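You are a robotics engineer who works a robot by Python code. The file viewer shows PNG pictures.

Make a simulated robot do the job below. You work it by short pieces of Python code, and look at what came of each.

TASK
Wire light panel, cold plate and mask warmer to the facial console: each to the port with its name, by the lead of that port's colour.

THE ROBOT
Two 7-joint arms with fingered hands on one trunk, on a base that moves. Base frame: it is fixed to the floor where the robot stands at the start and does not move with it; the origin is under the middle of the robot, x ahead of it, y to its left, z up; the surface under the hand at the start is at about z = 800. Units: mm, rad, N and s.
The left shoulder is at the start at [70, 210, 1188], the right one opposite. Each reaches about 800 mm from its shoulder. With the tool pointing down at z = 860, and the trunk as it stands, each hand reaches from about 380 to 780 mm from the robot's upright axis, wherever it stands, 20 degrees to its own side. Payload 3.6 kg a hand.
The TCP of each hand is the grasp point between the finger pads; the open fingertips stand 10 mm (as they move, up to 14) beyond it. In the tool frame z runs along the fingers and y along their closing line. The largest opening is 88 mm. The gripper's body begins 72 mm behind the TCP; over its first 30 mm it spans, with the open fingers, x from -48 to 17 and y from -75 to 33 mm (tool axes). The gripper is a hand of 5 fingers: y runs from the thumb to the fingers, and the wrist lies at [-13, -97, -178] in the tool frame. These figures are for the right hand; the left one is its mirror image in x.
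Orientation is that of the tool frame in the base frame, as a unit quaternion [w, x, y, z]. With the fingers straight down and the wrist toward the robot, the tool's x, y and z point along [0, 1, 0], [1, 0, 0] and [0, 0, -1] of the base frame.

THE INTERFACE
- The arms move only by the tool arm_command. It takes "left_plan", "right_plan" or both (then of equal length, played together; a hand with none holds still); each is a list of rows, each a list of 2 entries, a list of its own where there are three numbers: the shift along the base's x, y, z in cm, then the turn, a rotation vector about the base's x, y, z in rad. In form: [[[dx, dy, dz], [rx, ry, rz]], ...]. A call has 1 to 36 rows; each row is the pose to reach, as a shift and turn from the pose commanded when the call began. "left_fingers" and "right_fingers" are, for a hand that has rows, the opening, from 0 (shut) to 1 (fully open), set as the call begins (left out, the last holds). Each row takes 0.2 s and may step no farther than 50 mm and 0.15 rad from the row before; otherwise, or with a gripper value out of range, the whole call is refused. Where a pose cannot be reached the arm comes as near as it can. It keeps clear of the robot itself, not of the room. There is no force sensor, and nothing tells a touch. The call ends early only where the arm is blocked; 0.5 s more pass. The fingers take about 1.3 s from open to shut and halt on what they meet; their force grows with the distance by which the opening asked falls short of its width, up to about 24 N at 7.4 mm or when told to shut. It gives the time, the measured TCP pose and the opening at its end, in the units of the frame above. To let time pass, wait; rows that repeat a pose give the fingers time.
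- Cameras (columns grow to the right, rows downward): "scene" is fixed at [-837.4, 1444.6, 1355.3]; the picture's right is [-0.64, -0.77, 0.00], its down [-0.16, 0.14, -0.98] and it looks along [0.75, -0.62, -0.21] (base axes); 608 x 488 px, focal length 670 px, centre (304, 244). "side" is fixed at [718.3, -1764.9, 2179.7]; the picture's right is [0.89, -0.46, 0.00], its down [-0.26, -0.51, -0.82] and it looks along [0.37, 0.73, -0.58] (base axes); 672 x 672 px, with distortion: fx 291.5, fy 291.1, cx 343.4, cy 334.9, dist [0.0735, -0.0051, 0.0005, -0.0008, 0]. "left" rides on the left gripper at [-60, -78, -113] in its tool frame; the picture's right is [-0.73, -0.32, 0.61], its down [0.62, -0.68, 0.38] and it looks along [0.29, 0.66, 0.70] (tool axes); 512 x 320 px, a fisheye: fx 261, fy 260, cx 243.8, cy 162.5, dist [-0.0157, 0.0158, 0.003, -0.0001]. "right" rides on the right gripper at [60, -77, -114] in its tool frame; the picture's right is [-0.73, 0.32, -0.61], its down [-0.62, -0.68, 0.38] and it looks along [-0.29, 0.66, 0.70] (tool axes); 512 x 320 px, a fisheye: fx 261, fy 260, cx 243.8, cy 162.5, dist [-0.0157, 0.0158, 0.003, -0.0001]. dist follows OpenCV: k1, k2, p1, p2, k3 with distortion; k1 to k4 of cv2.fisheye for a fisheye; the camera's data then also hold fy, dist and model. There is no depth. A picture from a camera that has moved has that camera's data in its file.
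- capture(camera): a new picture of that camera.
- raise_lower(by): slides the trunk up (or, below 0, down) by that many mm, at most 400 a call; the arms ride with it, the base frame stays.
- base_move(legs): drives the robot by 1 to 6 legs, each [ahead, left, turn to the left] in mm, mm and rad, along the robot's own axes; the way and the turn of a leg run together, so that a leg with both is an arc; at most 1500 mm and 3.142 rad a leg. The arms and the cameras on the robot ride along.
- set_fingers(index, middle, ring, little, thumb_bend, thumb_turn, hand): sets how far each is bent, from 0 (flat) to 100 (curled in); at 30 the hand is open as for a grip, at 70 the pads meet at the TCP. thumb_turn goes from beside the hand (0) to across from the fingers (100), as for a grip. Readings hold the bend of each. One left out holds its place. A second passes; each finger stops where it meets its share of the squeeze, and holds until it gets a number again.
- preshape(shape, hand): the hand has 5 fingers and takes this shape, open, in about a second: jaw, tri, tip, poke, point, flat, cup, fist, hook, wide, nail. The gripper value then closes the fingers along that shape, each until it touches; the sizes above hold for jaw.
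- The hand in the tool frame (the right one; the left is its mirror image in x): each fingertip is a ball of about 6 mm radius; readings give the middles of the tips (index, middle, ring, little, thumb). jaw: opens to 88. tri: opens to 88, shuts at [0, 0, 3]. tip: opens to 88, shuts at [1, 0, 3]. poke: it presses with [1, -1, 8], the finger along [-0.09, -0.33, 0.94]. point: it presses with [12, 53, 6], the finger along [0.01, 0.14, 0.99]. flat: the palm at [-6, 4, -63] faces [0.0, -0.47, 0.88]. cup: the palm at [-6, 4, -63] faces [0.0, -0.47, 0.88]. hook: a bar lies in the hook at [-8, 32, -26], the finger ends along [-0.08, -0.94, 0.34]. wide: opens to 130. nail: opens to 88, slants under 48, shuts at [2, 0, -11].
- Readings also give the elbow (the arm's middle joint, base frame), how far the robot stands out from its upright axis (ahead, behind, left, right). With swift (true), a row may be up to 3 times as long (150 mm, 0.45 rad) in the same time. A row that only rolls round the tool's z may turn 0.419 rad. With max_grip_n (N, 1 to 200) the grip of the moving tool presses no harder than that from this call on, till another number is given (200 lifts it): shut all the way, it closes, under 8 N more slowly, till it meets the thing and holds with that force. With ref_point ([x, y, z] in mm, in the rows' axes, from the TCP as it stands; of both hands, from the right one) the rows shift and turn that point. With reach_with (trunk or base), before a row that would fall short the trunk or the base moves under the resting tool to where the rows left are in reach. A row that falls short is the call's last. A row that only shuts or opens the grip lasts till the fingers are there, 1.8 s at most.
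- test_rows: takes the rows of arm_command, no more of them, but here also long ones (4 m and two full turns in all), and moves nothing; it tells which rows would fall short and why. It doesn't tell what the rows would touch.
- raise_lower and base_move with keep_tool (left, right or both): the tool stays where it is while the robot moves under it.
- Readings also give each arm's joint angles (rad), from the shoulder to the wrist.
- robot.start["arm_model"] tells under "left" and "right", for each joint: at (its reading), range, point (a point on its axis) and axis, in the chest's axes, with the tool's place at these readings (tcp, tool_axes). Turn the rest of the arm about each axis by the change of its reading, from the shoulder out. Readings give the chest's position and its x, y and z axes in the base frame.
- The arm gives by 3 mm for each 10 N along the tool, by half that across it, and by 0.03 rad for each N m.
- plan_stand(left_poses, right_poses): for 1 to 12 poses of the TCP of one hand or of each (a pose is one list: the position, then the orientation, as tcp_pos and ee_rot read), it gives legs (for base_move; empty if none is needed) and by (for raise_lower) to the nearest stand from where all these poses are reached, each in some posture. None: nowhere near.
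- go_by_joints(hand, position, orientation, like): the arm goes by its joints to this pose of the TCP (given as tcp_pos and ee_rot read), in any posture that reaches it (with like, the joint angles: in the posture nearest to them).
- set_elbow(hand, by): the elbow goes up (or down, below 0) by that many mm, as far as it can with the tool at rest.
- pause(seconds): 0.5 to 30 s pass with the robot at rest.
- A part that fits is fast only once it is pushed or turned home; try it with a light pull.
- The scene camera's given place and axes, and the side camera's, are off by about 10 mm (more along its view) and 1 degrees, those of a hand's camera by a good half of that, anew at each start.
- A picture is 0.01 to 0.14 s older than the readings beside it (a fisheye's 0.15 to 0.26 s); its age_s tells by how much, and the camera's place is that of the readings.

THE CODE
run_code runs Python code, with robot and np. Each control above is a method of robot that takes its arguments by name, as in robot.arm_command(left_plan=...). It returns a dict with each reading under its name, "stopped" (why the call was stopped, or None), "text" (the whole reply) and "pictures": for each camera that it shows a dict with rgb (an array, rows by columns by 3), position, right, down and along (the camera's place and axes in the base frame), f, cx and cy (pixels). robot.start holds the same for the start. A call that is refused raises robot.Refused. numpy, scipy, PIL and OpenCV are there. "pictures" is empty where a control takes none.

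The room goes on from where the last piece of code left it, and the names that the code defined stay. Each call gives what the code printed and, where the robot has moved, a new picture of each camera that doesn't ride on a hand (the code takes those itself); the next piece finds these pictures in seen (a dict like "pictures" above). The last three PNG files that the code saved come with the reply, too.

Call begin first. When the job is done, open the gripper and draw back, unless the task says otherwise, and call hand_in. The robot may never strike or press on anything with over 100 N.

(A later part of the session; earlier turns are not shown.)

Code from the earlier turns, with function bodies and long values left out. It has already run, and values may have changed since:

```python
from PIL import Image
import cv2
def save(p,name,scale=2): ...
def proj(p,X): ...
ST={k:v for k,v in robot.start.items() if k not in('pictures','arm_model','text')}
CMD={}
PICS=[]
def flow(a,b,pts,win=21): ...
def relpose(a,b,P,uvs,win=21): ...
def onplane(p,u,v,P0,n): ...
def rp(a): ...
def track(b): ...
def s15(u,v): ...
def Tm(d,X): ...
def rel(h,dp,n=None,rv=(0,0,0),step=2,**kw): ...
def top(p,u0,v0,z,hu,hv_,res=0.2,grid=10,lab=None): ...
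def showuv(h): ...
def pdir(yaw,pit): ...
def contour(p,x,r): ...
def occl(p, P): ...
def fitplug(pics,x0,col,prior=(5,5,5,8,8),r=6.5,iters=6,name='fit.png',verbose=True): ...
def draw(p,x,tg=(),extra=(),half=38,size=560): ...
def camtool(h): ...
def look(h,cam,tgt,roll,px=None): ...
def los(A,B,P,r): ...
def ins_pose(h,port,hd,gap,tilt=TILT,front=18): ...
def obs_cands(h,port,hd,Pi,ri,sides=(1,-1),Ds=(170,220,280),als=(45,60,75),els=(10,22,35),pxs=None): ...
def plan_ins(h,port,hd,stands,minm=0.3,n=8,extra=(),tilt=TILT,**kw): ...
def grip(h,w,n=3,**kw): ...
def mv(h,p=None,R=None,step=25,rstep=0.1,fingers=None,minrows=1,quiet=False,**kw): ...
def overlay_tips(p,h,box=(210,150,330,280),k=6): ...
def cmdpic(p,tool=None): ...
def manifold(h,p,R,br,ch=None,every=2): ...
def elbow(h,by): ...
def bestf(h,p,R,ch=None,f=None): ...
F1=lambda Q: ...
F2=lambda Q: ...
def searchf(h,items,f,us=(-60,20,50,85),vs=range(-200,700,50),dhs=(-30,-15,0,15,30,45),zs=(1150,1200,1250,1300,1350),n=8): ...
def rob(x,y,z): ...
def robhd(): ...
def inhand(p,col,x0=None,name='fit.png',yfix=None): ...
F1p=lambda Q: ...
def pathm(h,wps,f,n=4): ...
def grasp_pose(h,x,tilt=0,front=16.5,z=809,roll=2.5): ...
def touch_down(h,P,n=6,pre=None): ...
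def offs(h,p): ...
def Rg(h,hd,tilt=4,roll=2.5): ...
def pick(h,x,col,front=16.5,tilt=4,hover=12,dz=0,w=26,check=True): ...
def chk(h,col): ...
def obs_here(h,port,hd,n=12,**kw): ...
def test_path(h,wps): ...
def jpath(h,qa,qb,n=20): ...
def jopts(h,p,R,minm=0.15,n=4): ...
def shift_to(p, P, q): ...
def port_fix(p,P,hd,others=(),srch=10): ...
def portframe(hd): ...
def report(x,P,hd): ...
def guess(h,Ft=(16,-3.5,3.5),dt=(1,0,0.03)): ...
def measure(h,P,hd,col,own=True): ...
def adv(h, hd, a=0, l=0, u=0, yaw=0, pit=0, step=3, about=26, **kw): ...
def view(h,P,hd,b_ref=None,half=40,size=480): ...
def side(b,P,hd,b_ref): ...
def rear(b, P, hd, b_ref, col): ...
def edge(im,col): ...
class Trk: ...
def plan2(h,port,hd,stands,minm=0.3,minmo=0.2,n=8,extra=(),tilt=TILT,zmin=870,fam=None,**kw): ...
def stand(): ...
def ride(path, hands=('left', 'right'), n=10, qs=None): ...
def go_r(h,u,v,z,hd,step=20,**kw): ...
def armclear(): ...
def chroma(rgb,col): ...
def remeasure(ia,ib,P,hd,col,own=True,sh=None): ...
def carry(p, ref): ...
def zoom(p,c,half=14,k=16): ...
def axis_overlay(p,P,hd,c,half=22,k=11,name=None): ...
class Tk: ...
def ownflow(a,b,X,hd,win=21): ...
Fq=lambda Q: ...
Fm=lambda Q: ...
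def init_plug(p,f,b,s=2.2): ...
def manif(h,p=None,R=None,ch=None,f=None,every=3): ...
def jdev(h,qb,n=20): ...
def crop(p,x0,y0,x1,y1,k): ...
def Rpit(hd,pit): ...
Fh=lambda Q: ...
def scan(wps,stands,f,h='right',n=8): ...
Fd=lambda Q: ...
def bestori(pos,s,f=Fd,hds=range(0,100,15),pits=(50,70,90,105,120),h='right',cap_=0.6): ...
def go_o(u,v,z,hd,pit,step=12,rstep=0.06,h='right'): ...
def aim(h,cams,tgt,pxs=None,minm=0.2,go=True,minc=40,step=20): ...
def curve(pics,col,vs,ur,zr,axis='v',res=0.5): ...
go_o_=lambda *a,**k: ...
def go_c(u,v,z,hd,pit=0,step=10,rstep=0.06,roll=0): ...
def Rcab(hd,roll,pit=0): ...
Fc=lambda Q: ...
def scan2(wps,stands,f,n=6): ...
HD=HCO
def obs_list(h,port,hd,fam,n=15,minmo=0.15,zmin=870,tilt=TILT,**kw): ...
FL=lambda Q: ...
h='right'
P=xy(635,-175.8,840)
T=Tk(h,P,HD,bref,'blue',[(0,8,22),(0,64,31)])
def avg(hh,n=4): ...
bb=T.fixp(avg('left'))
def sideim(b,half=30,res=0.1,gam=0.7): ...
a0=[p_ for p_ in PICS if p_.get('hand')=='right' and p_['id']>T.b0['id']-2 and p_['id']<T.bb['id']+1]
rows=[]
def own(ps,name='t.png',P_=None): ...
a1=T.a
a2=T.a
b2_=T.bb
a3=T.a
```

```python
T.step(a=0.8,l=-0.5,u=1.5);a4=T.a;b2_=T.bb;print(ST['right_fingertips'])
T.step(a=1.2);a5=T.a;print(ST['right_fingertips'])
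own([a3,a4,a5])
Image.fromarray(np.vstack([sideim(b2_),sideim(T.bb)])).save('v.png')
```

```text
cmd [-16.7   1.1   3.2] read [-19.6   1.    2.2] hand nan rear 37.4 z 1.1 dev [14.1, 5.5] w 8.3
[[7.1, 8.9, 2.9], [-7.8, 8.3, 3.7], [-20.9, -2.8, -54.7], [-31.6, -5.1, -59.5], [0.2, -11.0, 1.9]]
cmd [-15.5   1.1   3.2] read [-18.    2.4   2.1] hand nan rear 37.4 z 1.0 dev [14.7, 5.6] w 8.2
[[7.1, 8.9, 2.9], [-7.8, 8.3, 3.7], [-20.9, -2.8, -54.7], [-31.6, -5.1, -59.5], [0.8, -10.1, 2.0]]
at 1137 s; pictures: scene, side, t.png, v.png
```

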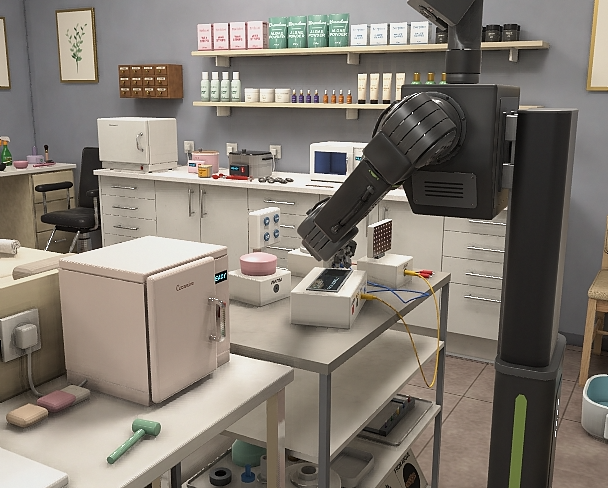

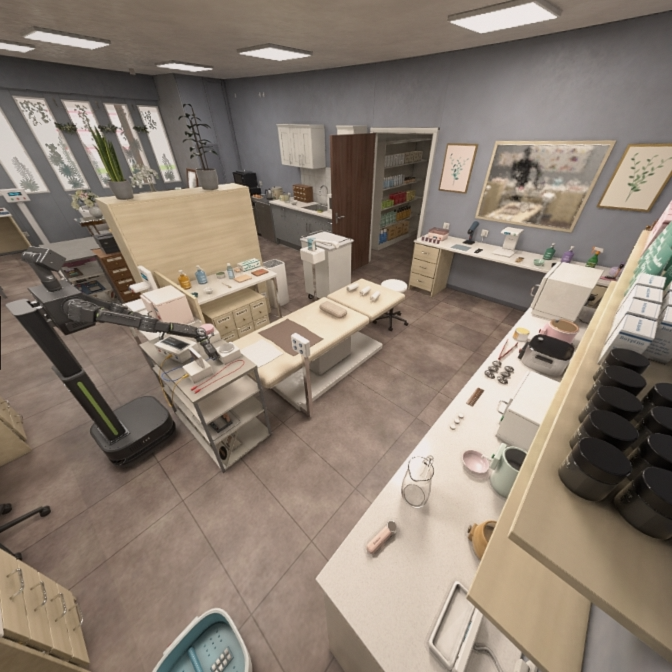

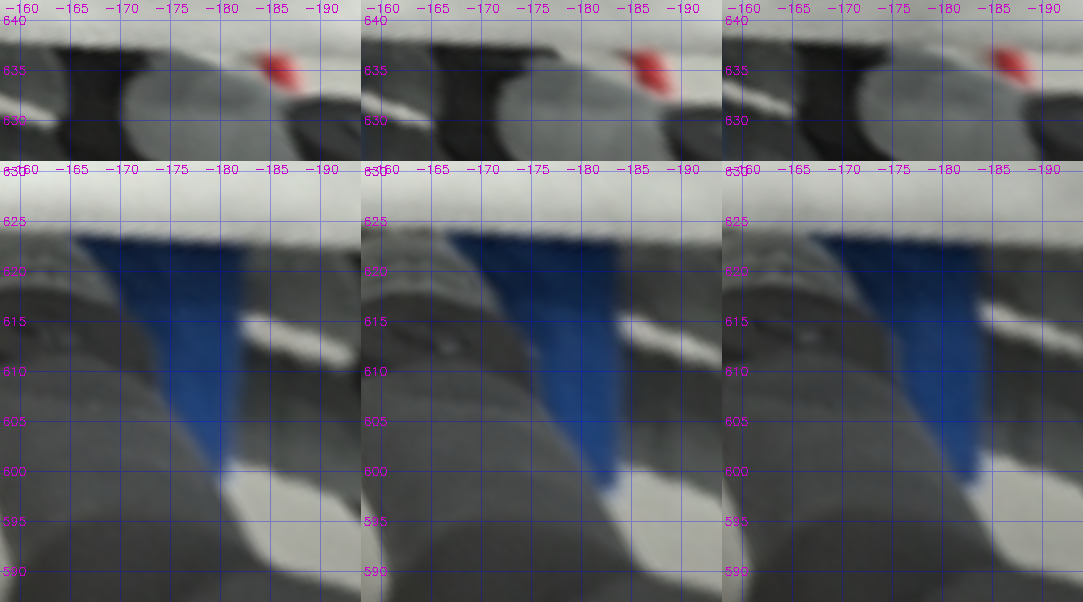

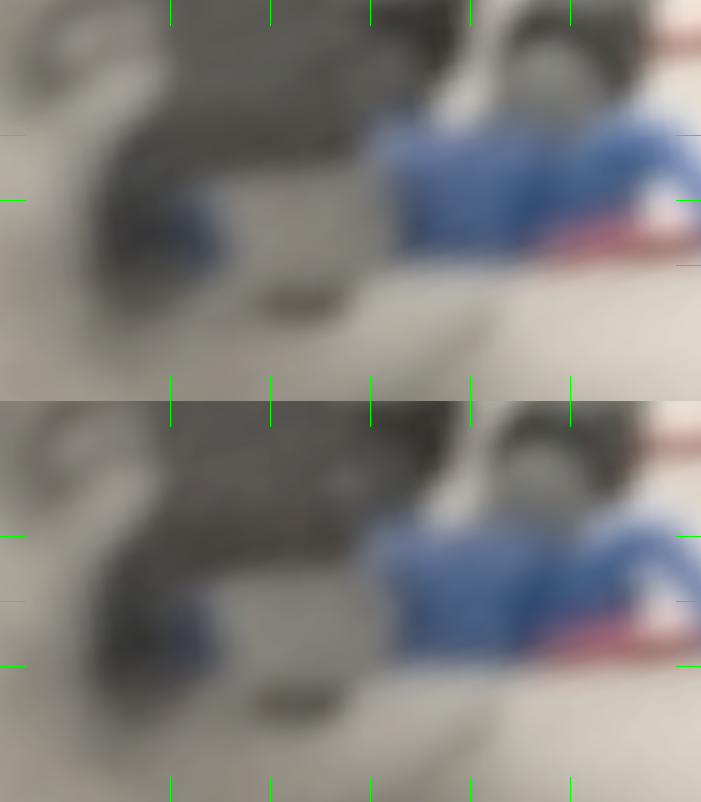

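```python
adv(h,HD,a=-1.0,u=-0.3,step=1.5)
grip(h,17,n=3);T.look();a6=T.a;b2_=T.bb
own([a5,a6])
Image.fromarray(sideim(T.bb)).save('v.png')
```

```text
grip 17.0 [62.0, 62.0, 95.0, 97.0, 62.0, 100.0] [6.8, 13.6, 3.1] [-7.0, 14.6, 3.5] [0.1, -14.5, 1.7]
cmd [-16.5   1.1   2.9] read [-19.2   1.6   1.9] hand nan rear 35.8 z 1.0 dev [17.6, 5.9] w 17.0
at 1140 s; pictures: scene, side, t.png, v.png
```

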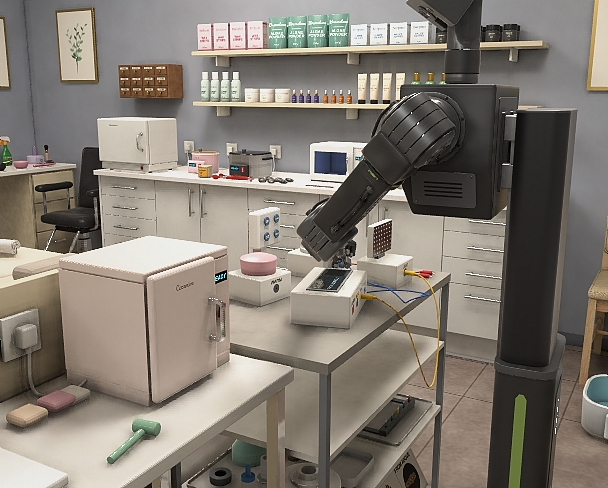

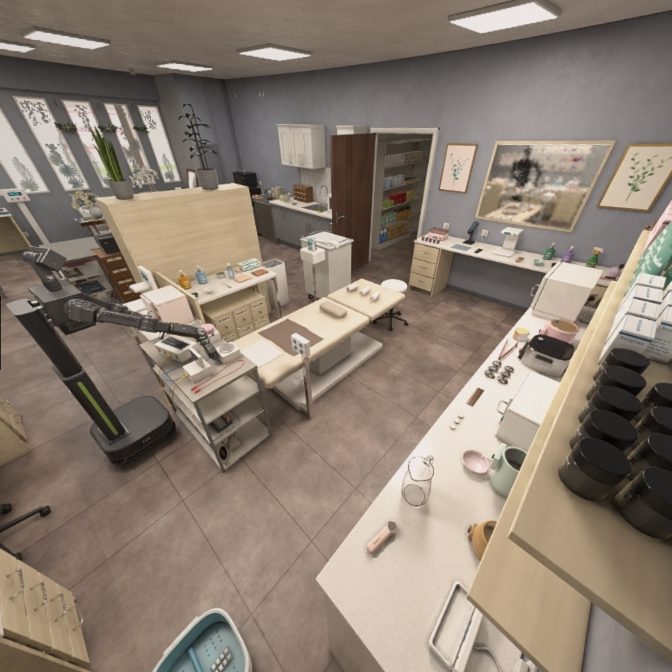

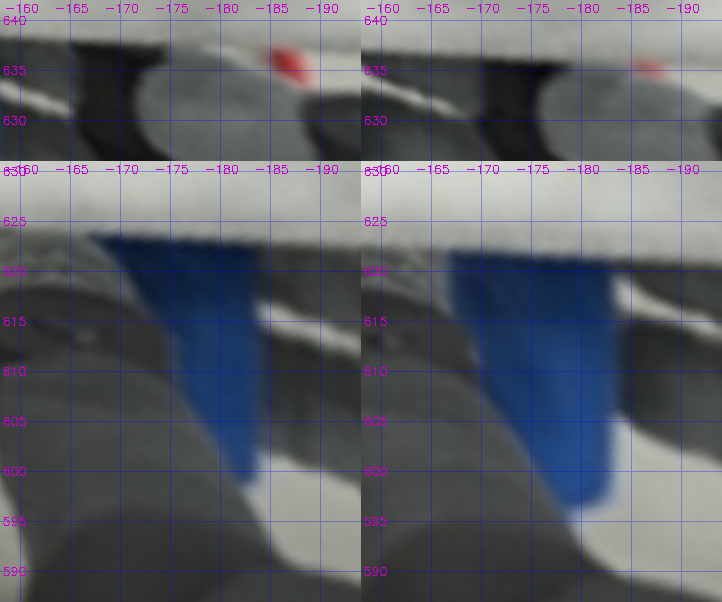

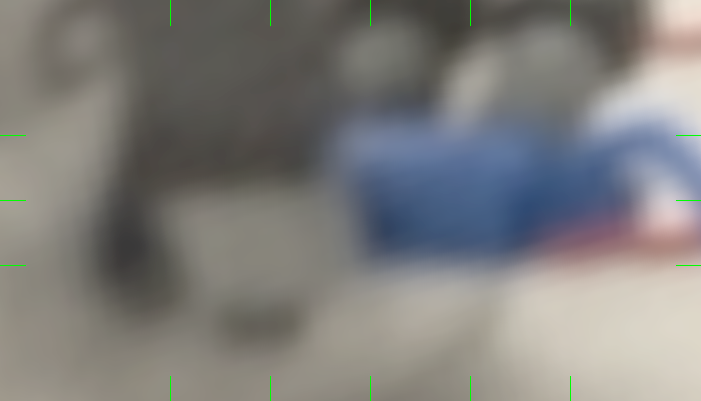

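```python
adv(h,HD,a=-6.5,l=-0.3,u=0.6,step=2)
T.dev=[P+T.M.T@np.array(d,float) for d in [(128,66,15),(112,10,44),(0,65,-20)]]
T.b0=None;T.prev=None;T.look();a7=T.a;b7=T.bb
grip(h,0,n=8,max_grip_n=24);T.look();a8=T.a
own([a7,a8])
Image.fromarray(np.vstack([sideim(b7),sideim(T.bb)])).save('v.png')
im=T.bb['rgb'].copy()
for X in T.dev:cv2.circle(im,tuple(proj(T.bb,X).astype(int).tolist()),8,(0,255,0),1)
Image.fromarray(cv2.resize(np.ascontiguousarray(np.rot90(im[60:300,340:512],-1)),None,fx=4,fy=4,interpolation=cv2.INTER_CUBIC)).save('l.png')
```

```text
cmd [-23.    0.8   3.5] read [-24.8   1.2   3.1] hand nan rear 37.2 z 1.1 dev [0.0, 0.0, 0.0] w 17.0
grip 8.5 [67.0, 67.0, 100.0, 100.0, 65.0, 100.0] [2.5, 9.9, 2.5] [-8.5, 9.6, 3.0] [-1.9, -10.0, 2.7]
cmd [-23.    0.8   3.5] read [-22.    2.9   2.8] hand nan rear 37.4 z 1.0 dev [-0.3, -0.2, -1.1] w 8.7
at 1145 s; pictures: scene, side, t.png, v.png, l.png
```

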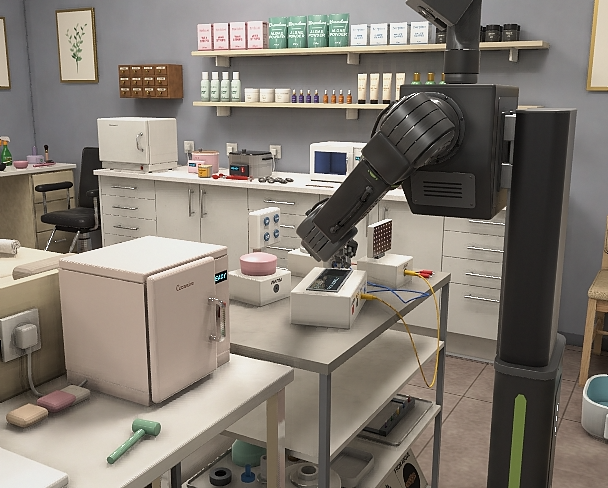

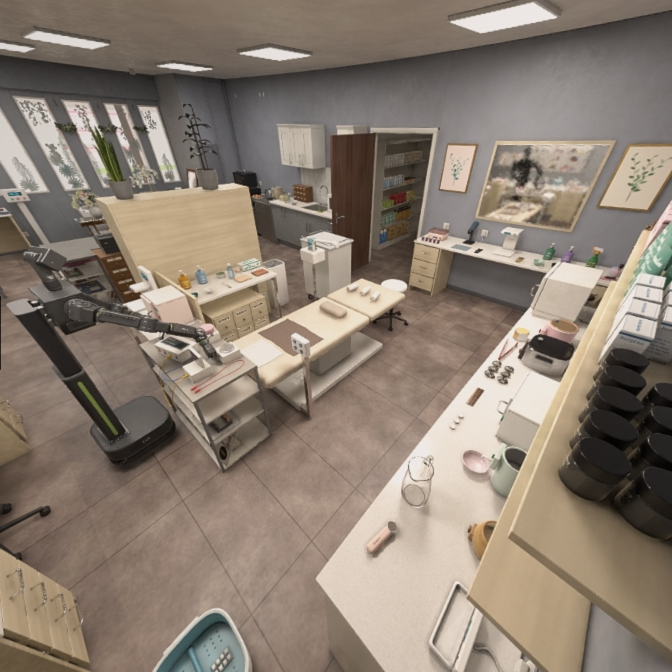

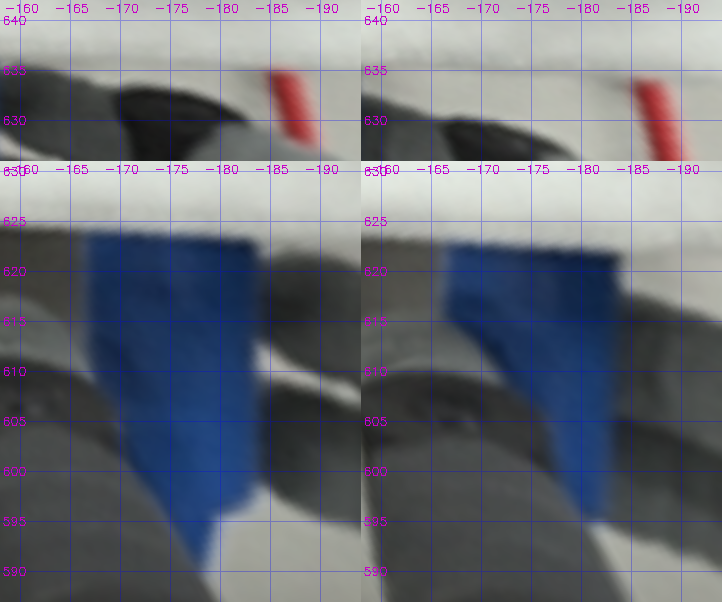

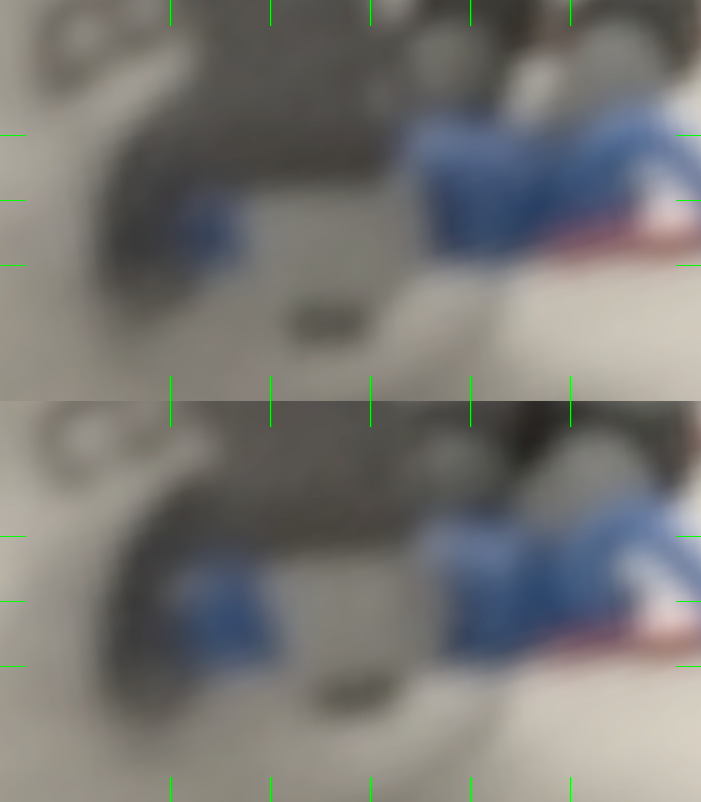

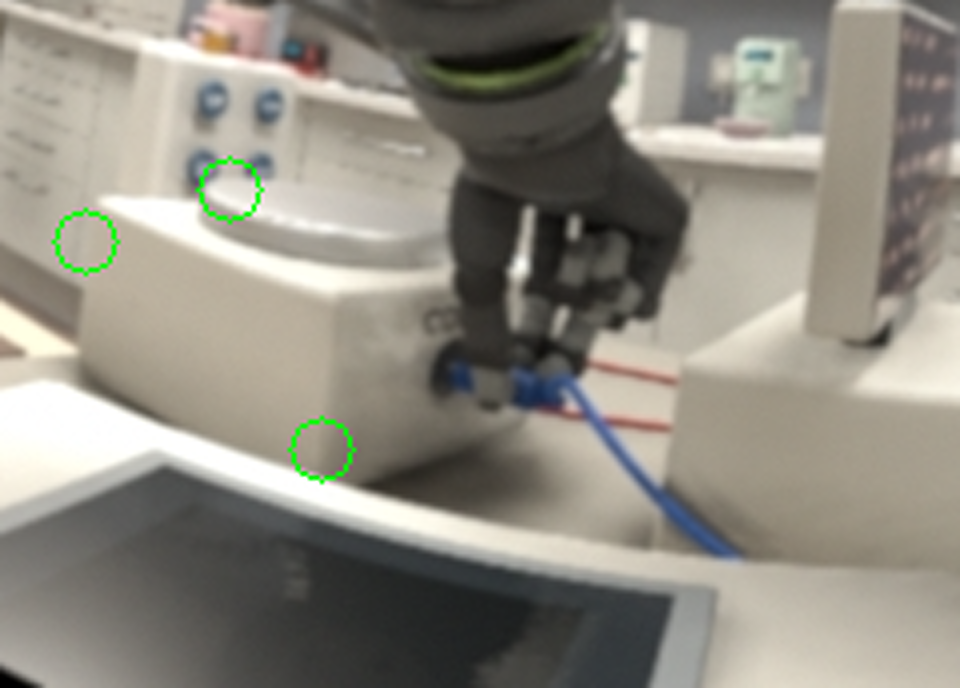

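```python
A=[];B=[]
for i in range(5):
    T.step(a=1.3);A.append(T.a);B.append(T.bb);print('    ',ST['right_fingertips'][0],ST['right_fingertips'][1],ST['right_fingertips'][4])
    if np.median(T.dv)>1.5:break
own(A[-4:])
Image.fromarray(np.vstack([sideim(b_) for b_ in B[-5::2]])).save('v.png')
```

```text
cmd [-21.7   0.8   3.5] read [-23.1   0.6   3.5] hand nan rear 38.9 z 1.7 dev [0.3, 0.6, 0.5] w 7.7
     [1.4, 9.3, 2.7] [-6.3, 10.2, 2.4] [-3.8, -10.5, 1.9]
cmd [-20.4   0.8   3.5] read [-22.   -2.2   3.3] hand nan rear 37.2 z 1.6 dev [-0.3, 0.9, 0.5] w 7.3
     [8.6, 8.7, 3.6] [-8.7, 9.8, 3.3] [-3.0, -11.0, 2.2]
cmd [-19.1   0.8   3.5] read [-21.    0.1   3.3] hand nan rear 37.2 z 1.4 dev [-0.5, 0.1, 0.3] w 7.2
     [12.0, 8.1, 3.0] [-11.6, 10.6, 3.2] [-2.4, -11.2, 1.3]
cmd [-17.8   0.8   3.5] read [-19.9   1.4   3.3] hand nan rear 43.5 z 1.6 dev [-0.4, 0.4, 0.3] w 8.7
     [3.8, 8.5, 3.0] [-13.1, 9.2, 2.9] [-2.2, -9.9, 2.6]
cmd [-16.5   0.8   3.5] read [-18.3   2.3   2.4] hand nan rear 43.5 z 1.6 dev [-0.5, 0.5, 0.4] w 8.3
     [3.8, 8.5, 3.0] [-8.5, 9.9, 1.8] [-3.5, -9.9, 2.2]
at 1151 s; pictures: scene, side, t.png, v.png
```

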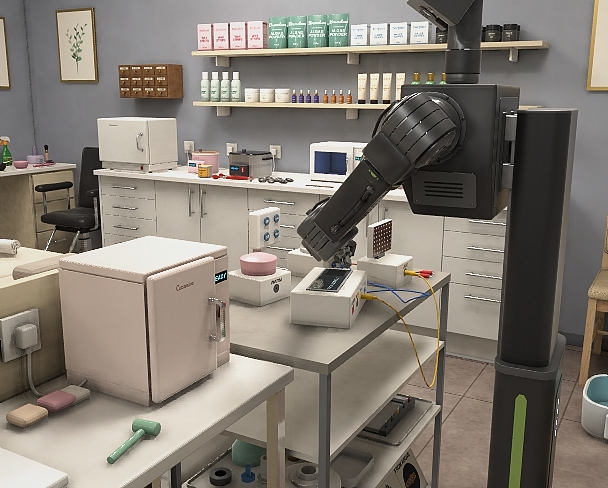

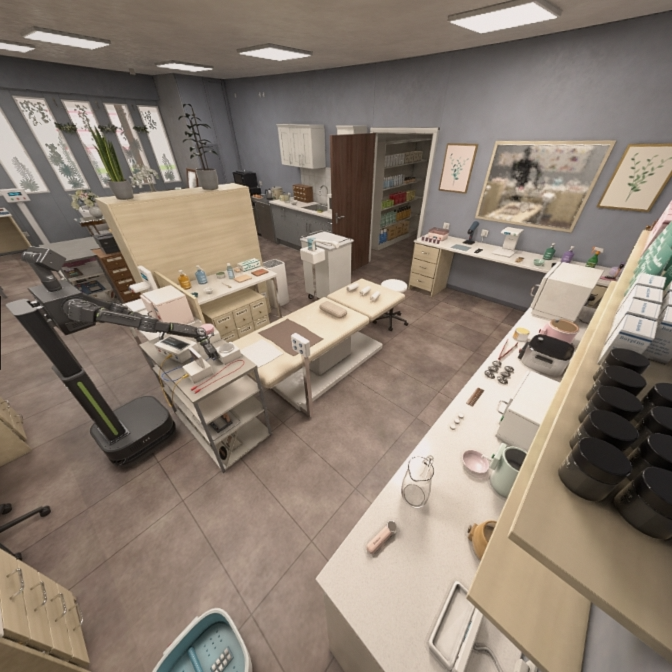

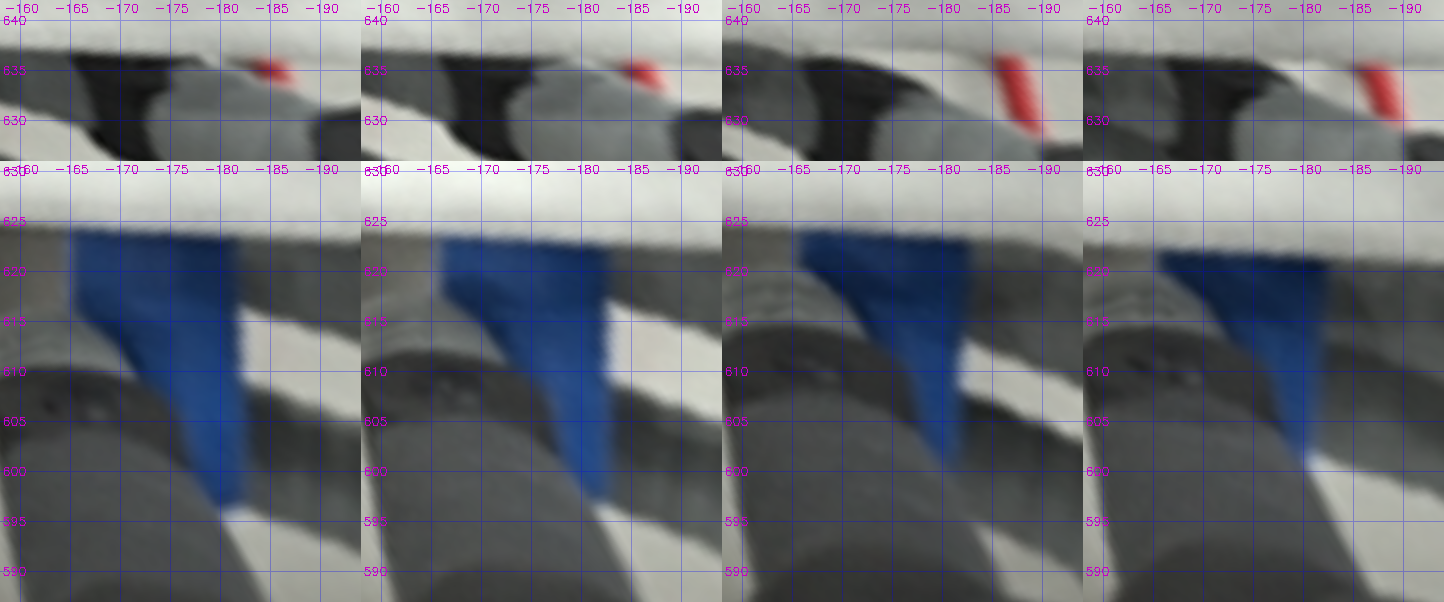

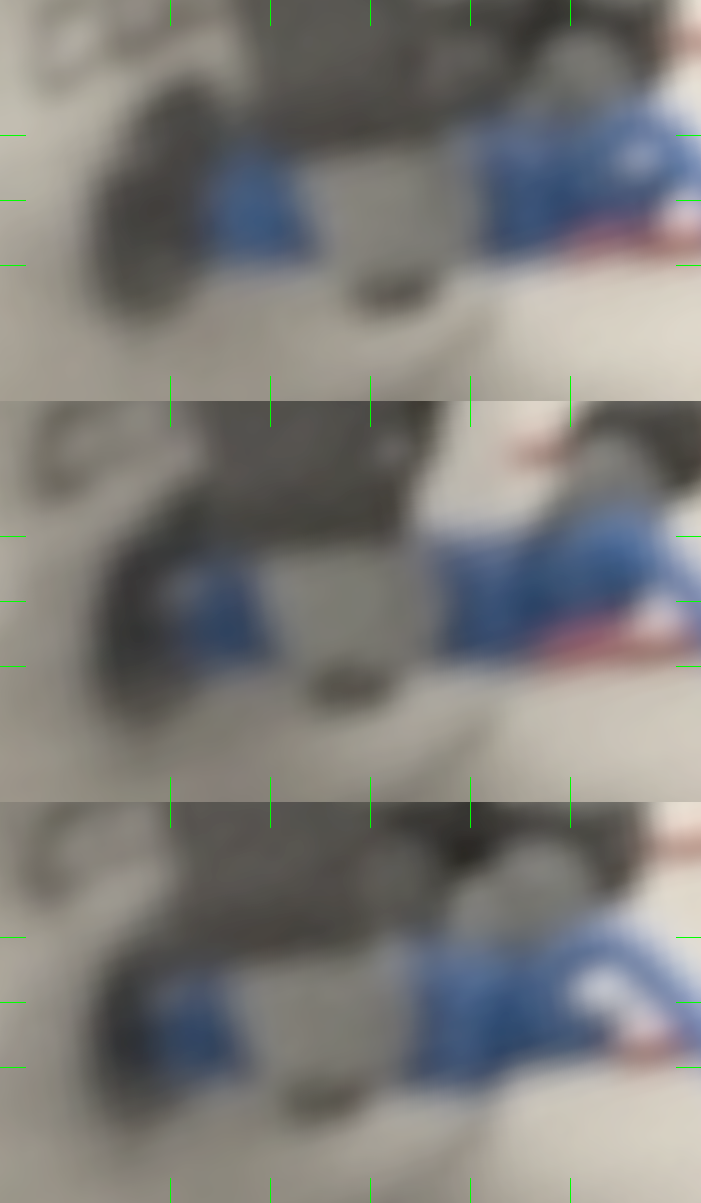

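```python
A=A[-1:];B=B[-1:]
for i in range(3):
    T.step(a=1.3,u=0.7 if i==0 else 0);A.append(T.a);B.append(T.bb);print('    ',ST['right_fingertips'][0],ST['right_fingertips'][1],ST['right_fingertips'][4])
    if np.median(T.dv)>1.5:break
own(A[-4:])
Image.fromarray(np.vstack([sideim(b_) for b_ in B[-3:]])).save('v.png')
```

```text
cmd [-15.2   0.8   4.2] read [-18.6   3.6   4. ] hand nan rear 42.0 z 1.2 dev [-0.3, 0.9, 1.0] w 8.4
     [3.8, 8.5, 3.0] [-10.6, 8.4, 2.8] [-2.5, -11.3, 1.8]
cmd [-13.9   0.8   4.2] read [-17.4   2.3   3.2] hand nan rear 42.2 z 1.1 dev [-0.4, 0.7, 1.1] w 8.4
     [2.3, 8.8, 2.8] [-10.6, 8.4, 2.8] [-2.5, -11.3, 1.8]
cmd [-12.6   0.8   4.2] read [-17.    2.5   3.6] hand nan rear 41.9 z 1.1 dev [-0.3, 0.9, 0.9] w 8.4
     [2.3, 8.8, 2.8] [-10.6, 8.4, 2.8] [-3.7, -11.4, 2.0]
at 1155 s; pictures: scene, side, t.png, v.png
```

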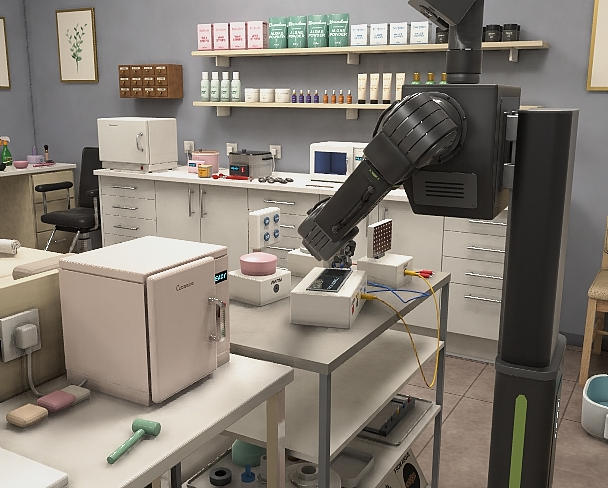

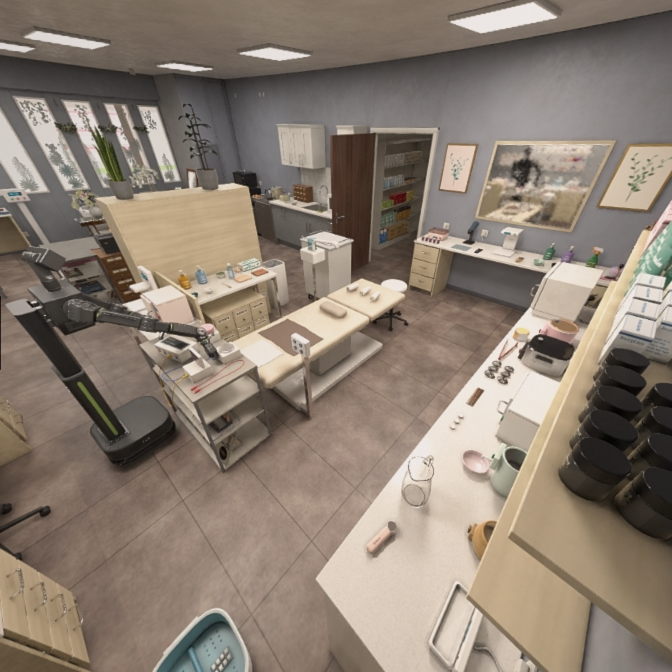

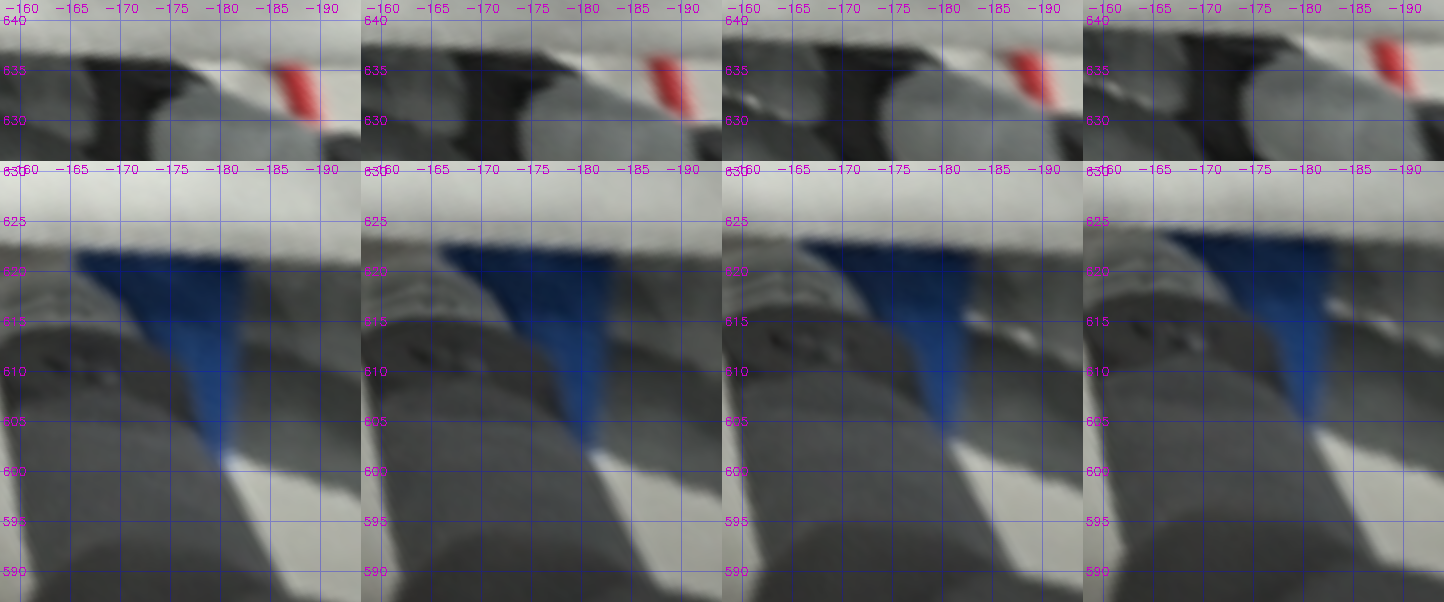

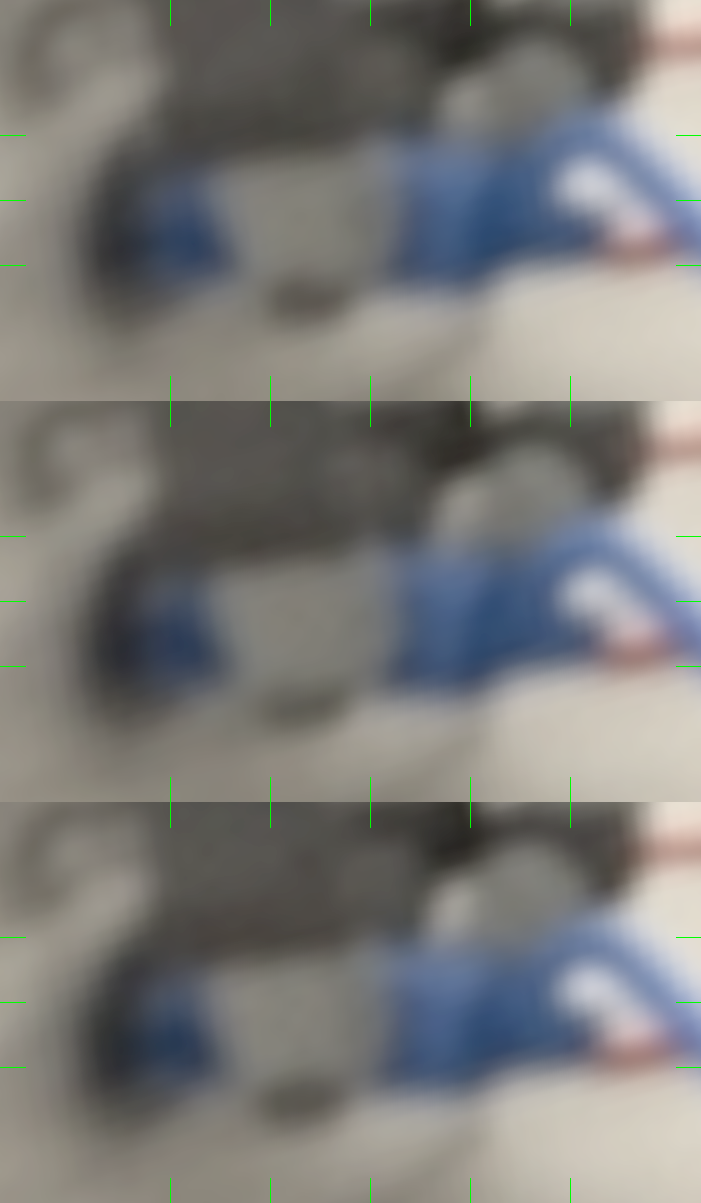

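```python
A=A[-1:];B=B[-1:]
for i in range(2):
    T.step(a=1.2);print('    ',ST['right_fingertips'][0],ST['right_fingertips'][1],ST['right_fingertips'][4])
    if np.median(T.dv)>2:break
A.append(T.a);B.append(T.bb)
c=(T.M@(CMD[h][0]-P))[0]
T.step(a=-17.5-c,u=-1.0);A.append(T.a);B.append(T.bb)
own(A[-4:])
Image.fromarray(np.vstack([sideim(b_) for b_ in B[-3:]])).save('v.png')
```

```text
cmd [-11.4   0.8   4.2] read [-14.3   3.    3.4] hand nan rear 40.4 z 0.5 dev [-0.6, 0.3, 0.3] w 8.9
     [2.3, 8.8, 2.8] [-10.7, 9.5, 2.6] [-3.7, -11.4, 2.0]
cmd [-10.2   0.8   4.2] read [-13.8   3.1   3.1] hand nan rear 38.9 z 0.5 dev [0.2, 0.8, 1.2] w 8.9
     [2.3, 8.8, 2.8] [-10.7, 9.5, 2.6] [-3.7, -11.4, 2.0]
cmd [-17.5   0.8   3.2] read [-16.9   3.2   3.4] hand nan rear 40.4 z 0.4 dev [-0.7, -0.4, -1.0] w 7.9
at 1159 s; pictures: scene, side, t.png, v.png
```

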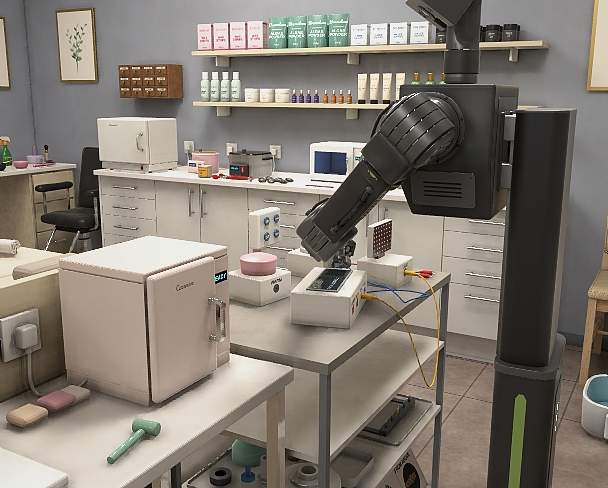

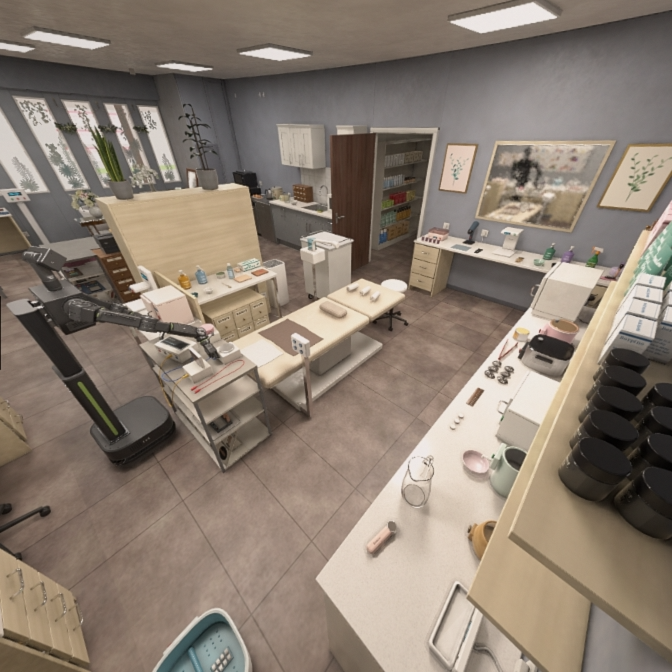

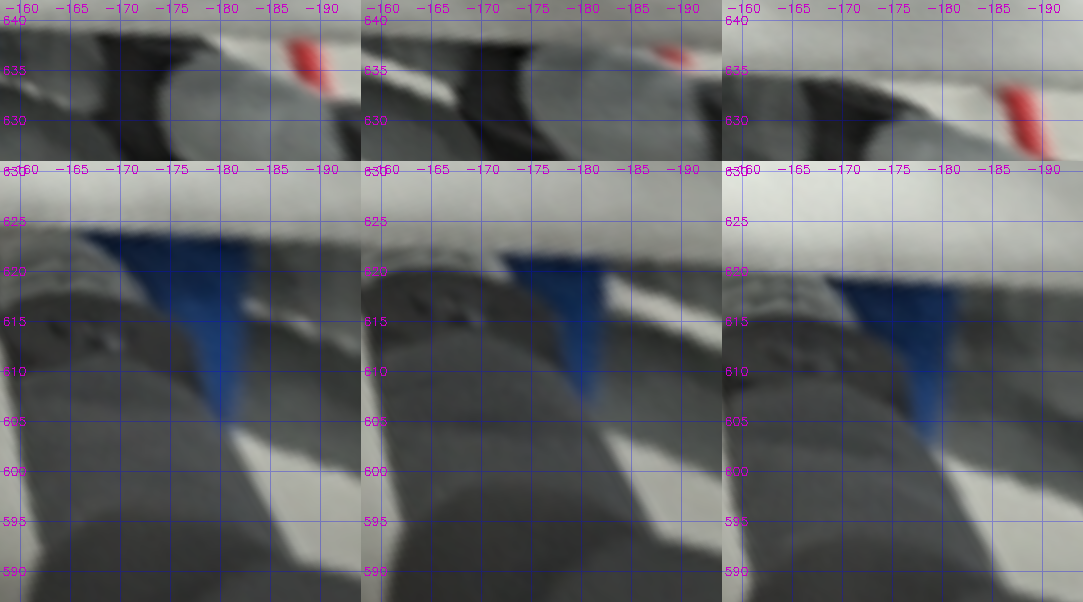

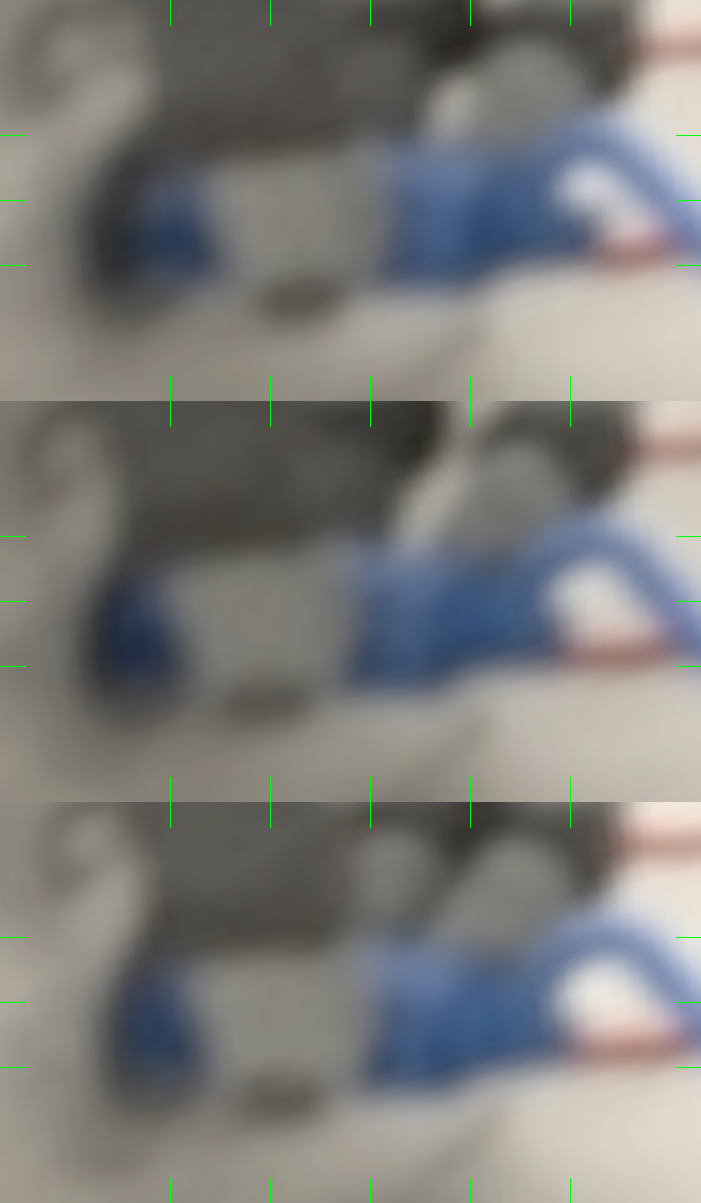

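```python
A=A[-1:];B=B[-1:]
T.step(a=-2.0);A.append(T.a);B.append(T.bb)
adv(h,HD,a=2.0,step=1.5)
grip(h,20,n=3);adv(h,HD,a=-6,step=2);T.look();A.append(T.a);B.append(T.bb)
adv(h,HD,a=-3,u=24,step=3);T.look();A.append(T.a);B.append(T.bb)
own(A[-4:])
Image.fromarray(np.vstack([sideim(b_) for b_ in B[-3:]])).save('v.png')
save(T.a,'r.png',2)
```

```text
cmd [-19.5   0.8   3.2] read [-18.    3.8   2.7] hand nan rear 40.4 z 0.5 dev [-0.4, -0.5, -0.7] w 7.8
grip 20.1 [61.0, 61.0, 95.0, 96.0, 60.0, 100.0] [7.8, 15.6, 2.8] [-7.3, 16.9, 3.7] [0.0, -16.8, 2.5]
cmd [-23.5   0.8   3.2] read [-24.9   1.1   2.5] hand nan rear 42.0 z 1.2 dev [-0.2, 0.4, 0.4] w 20.1
cmd [-26.5   0.8  27.2] read [-27.2   1.9  26.8] hand nan rear 42.0 z 1.1 dev [-0.2, 0.5, 0.3] w 20.1
at 1167 s; pictures: scene, side, t.png, v.png, r.png
```

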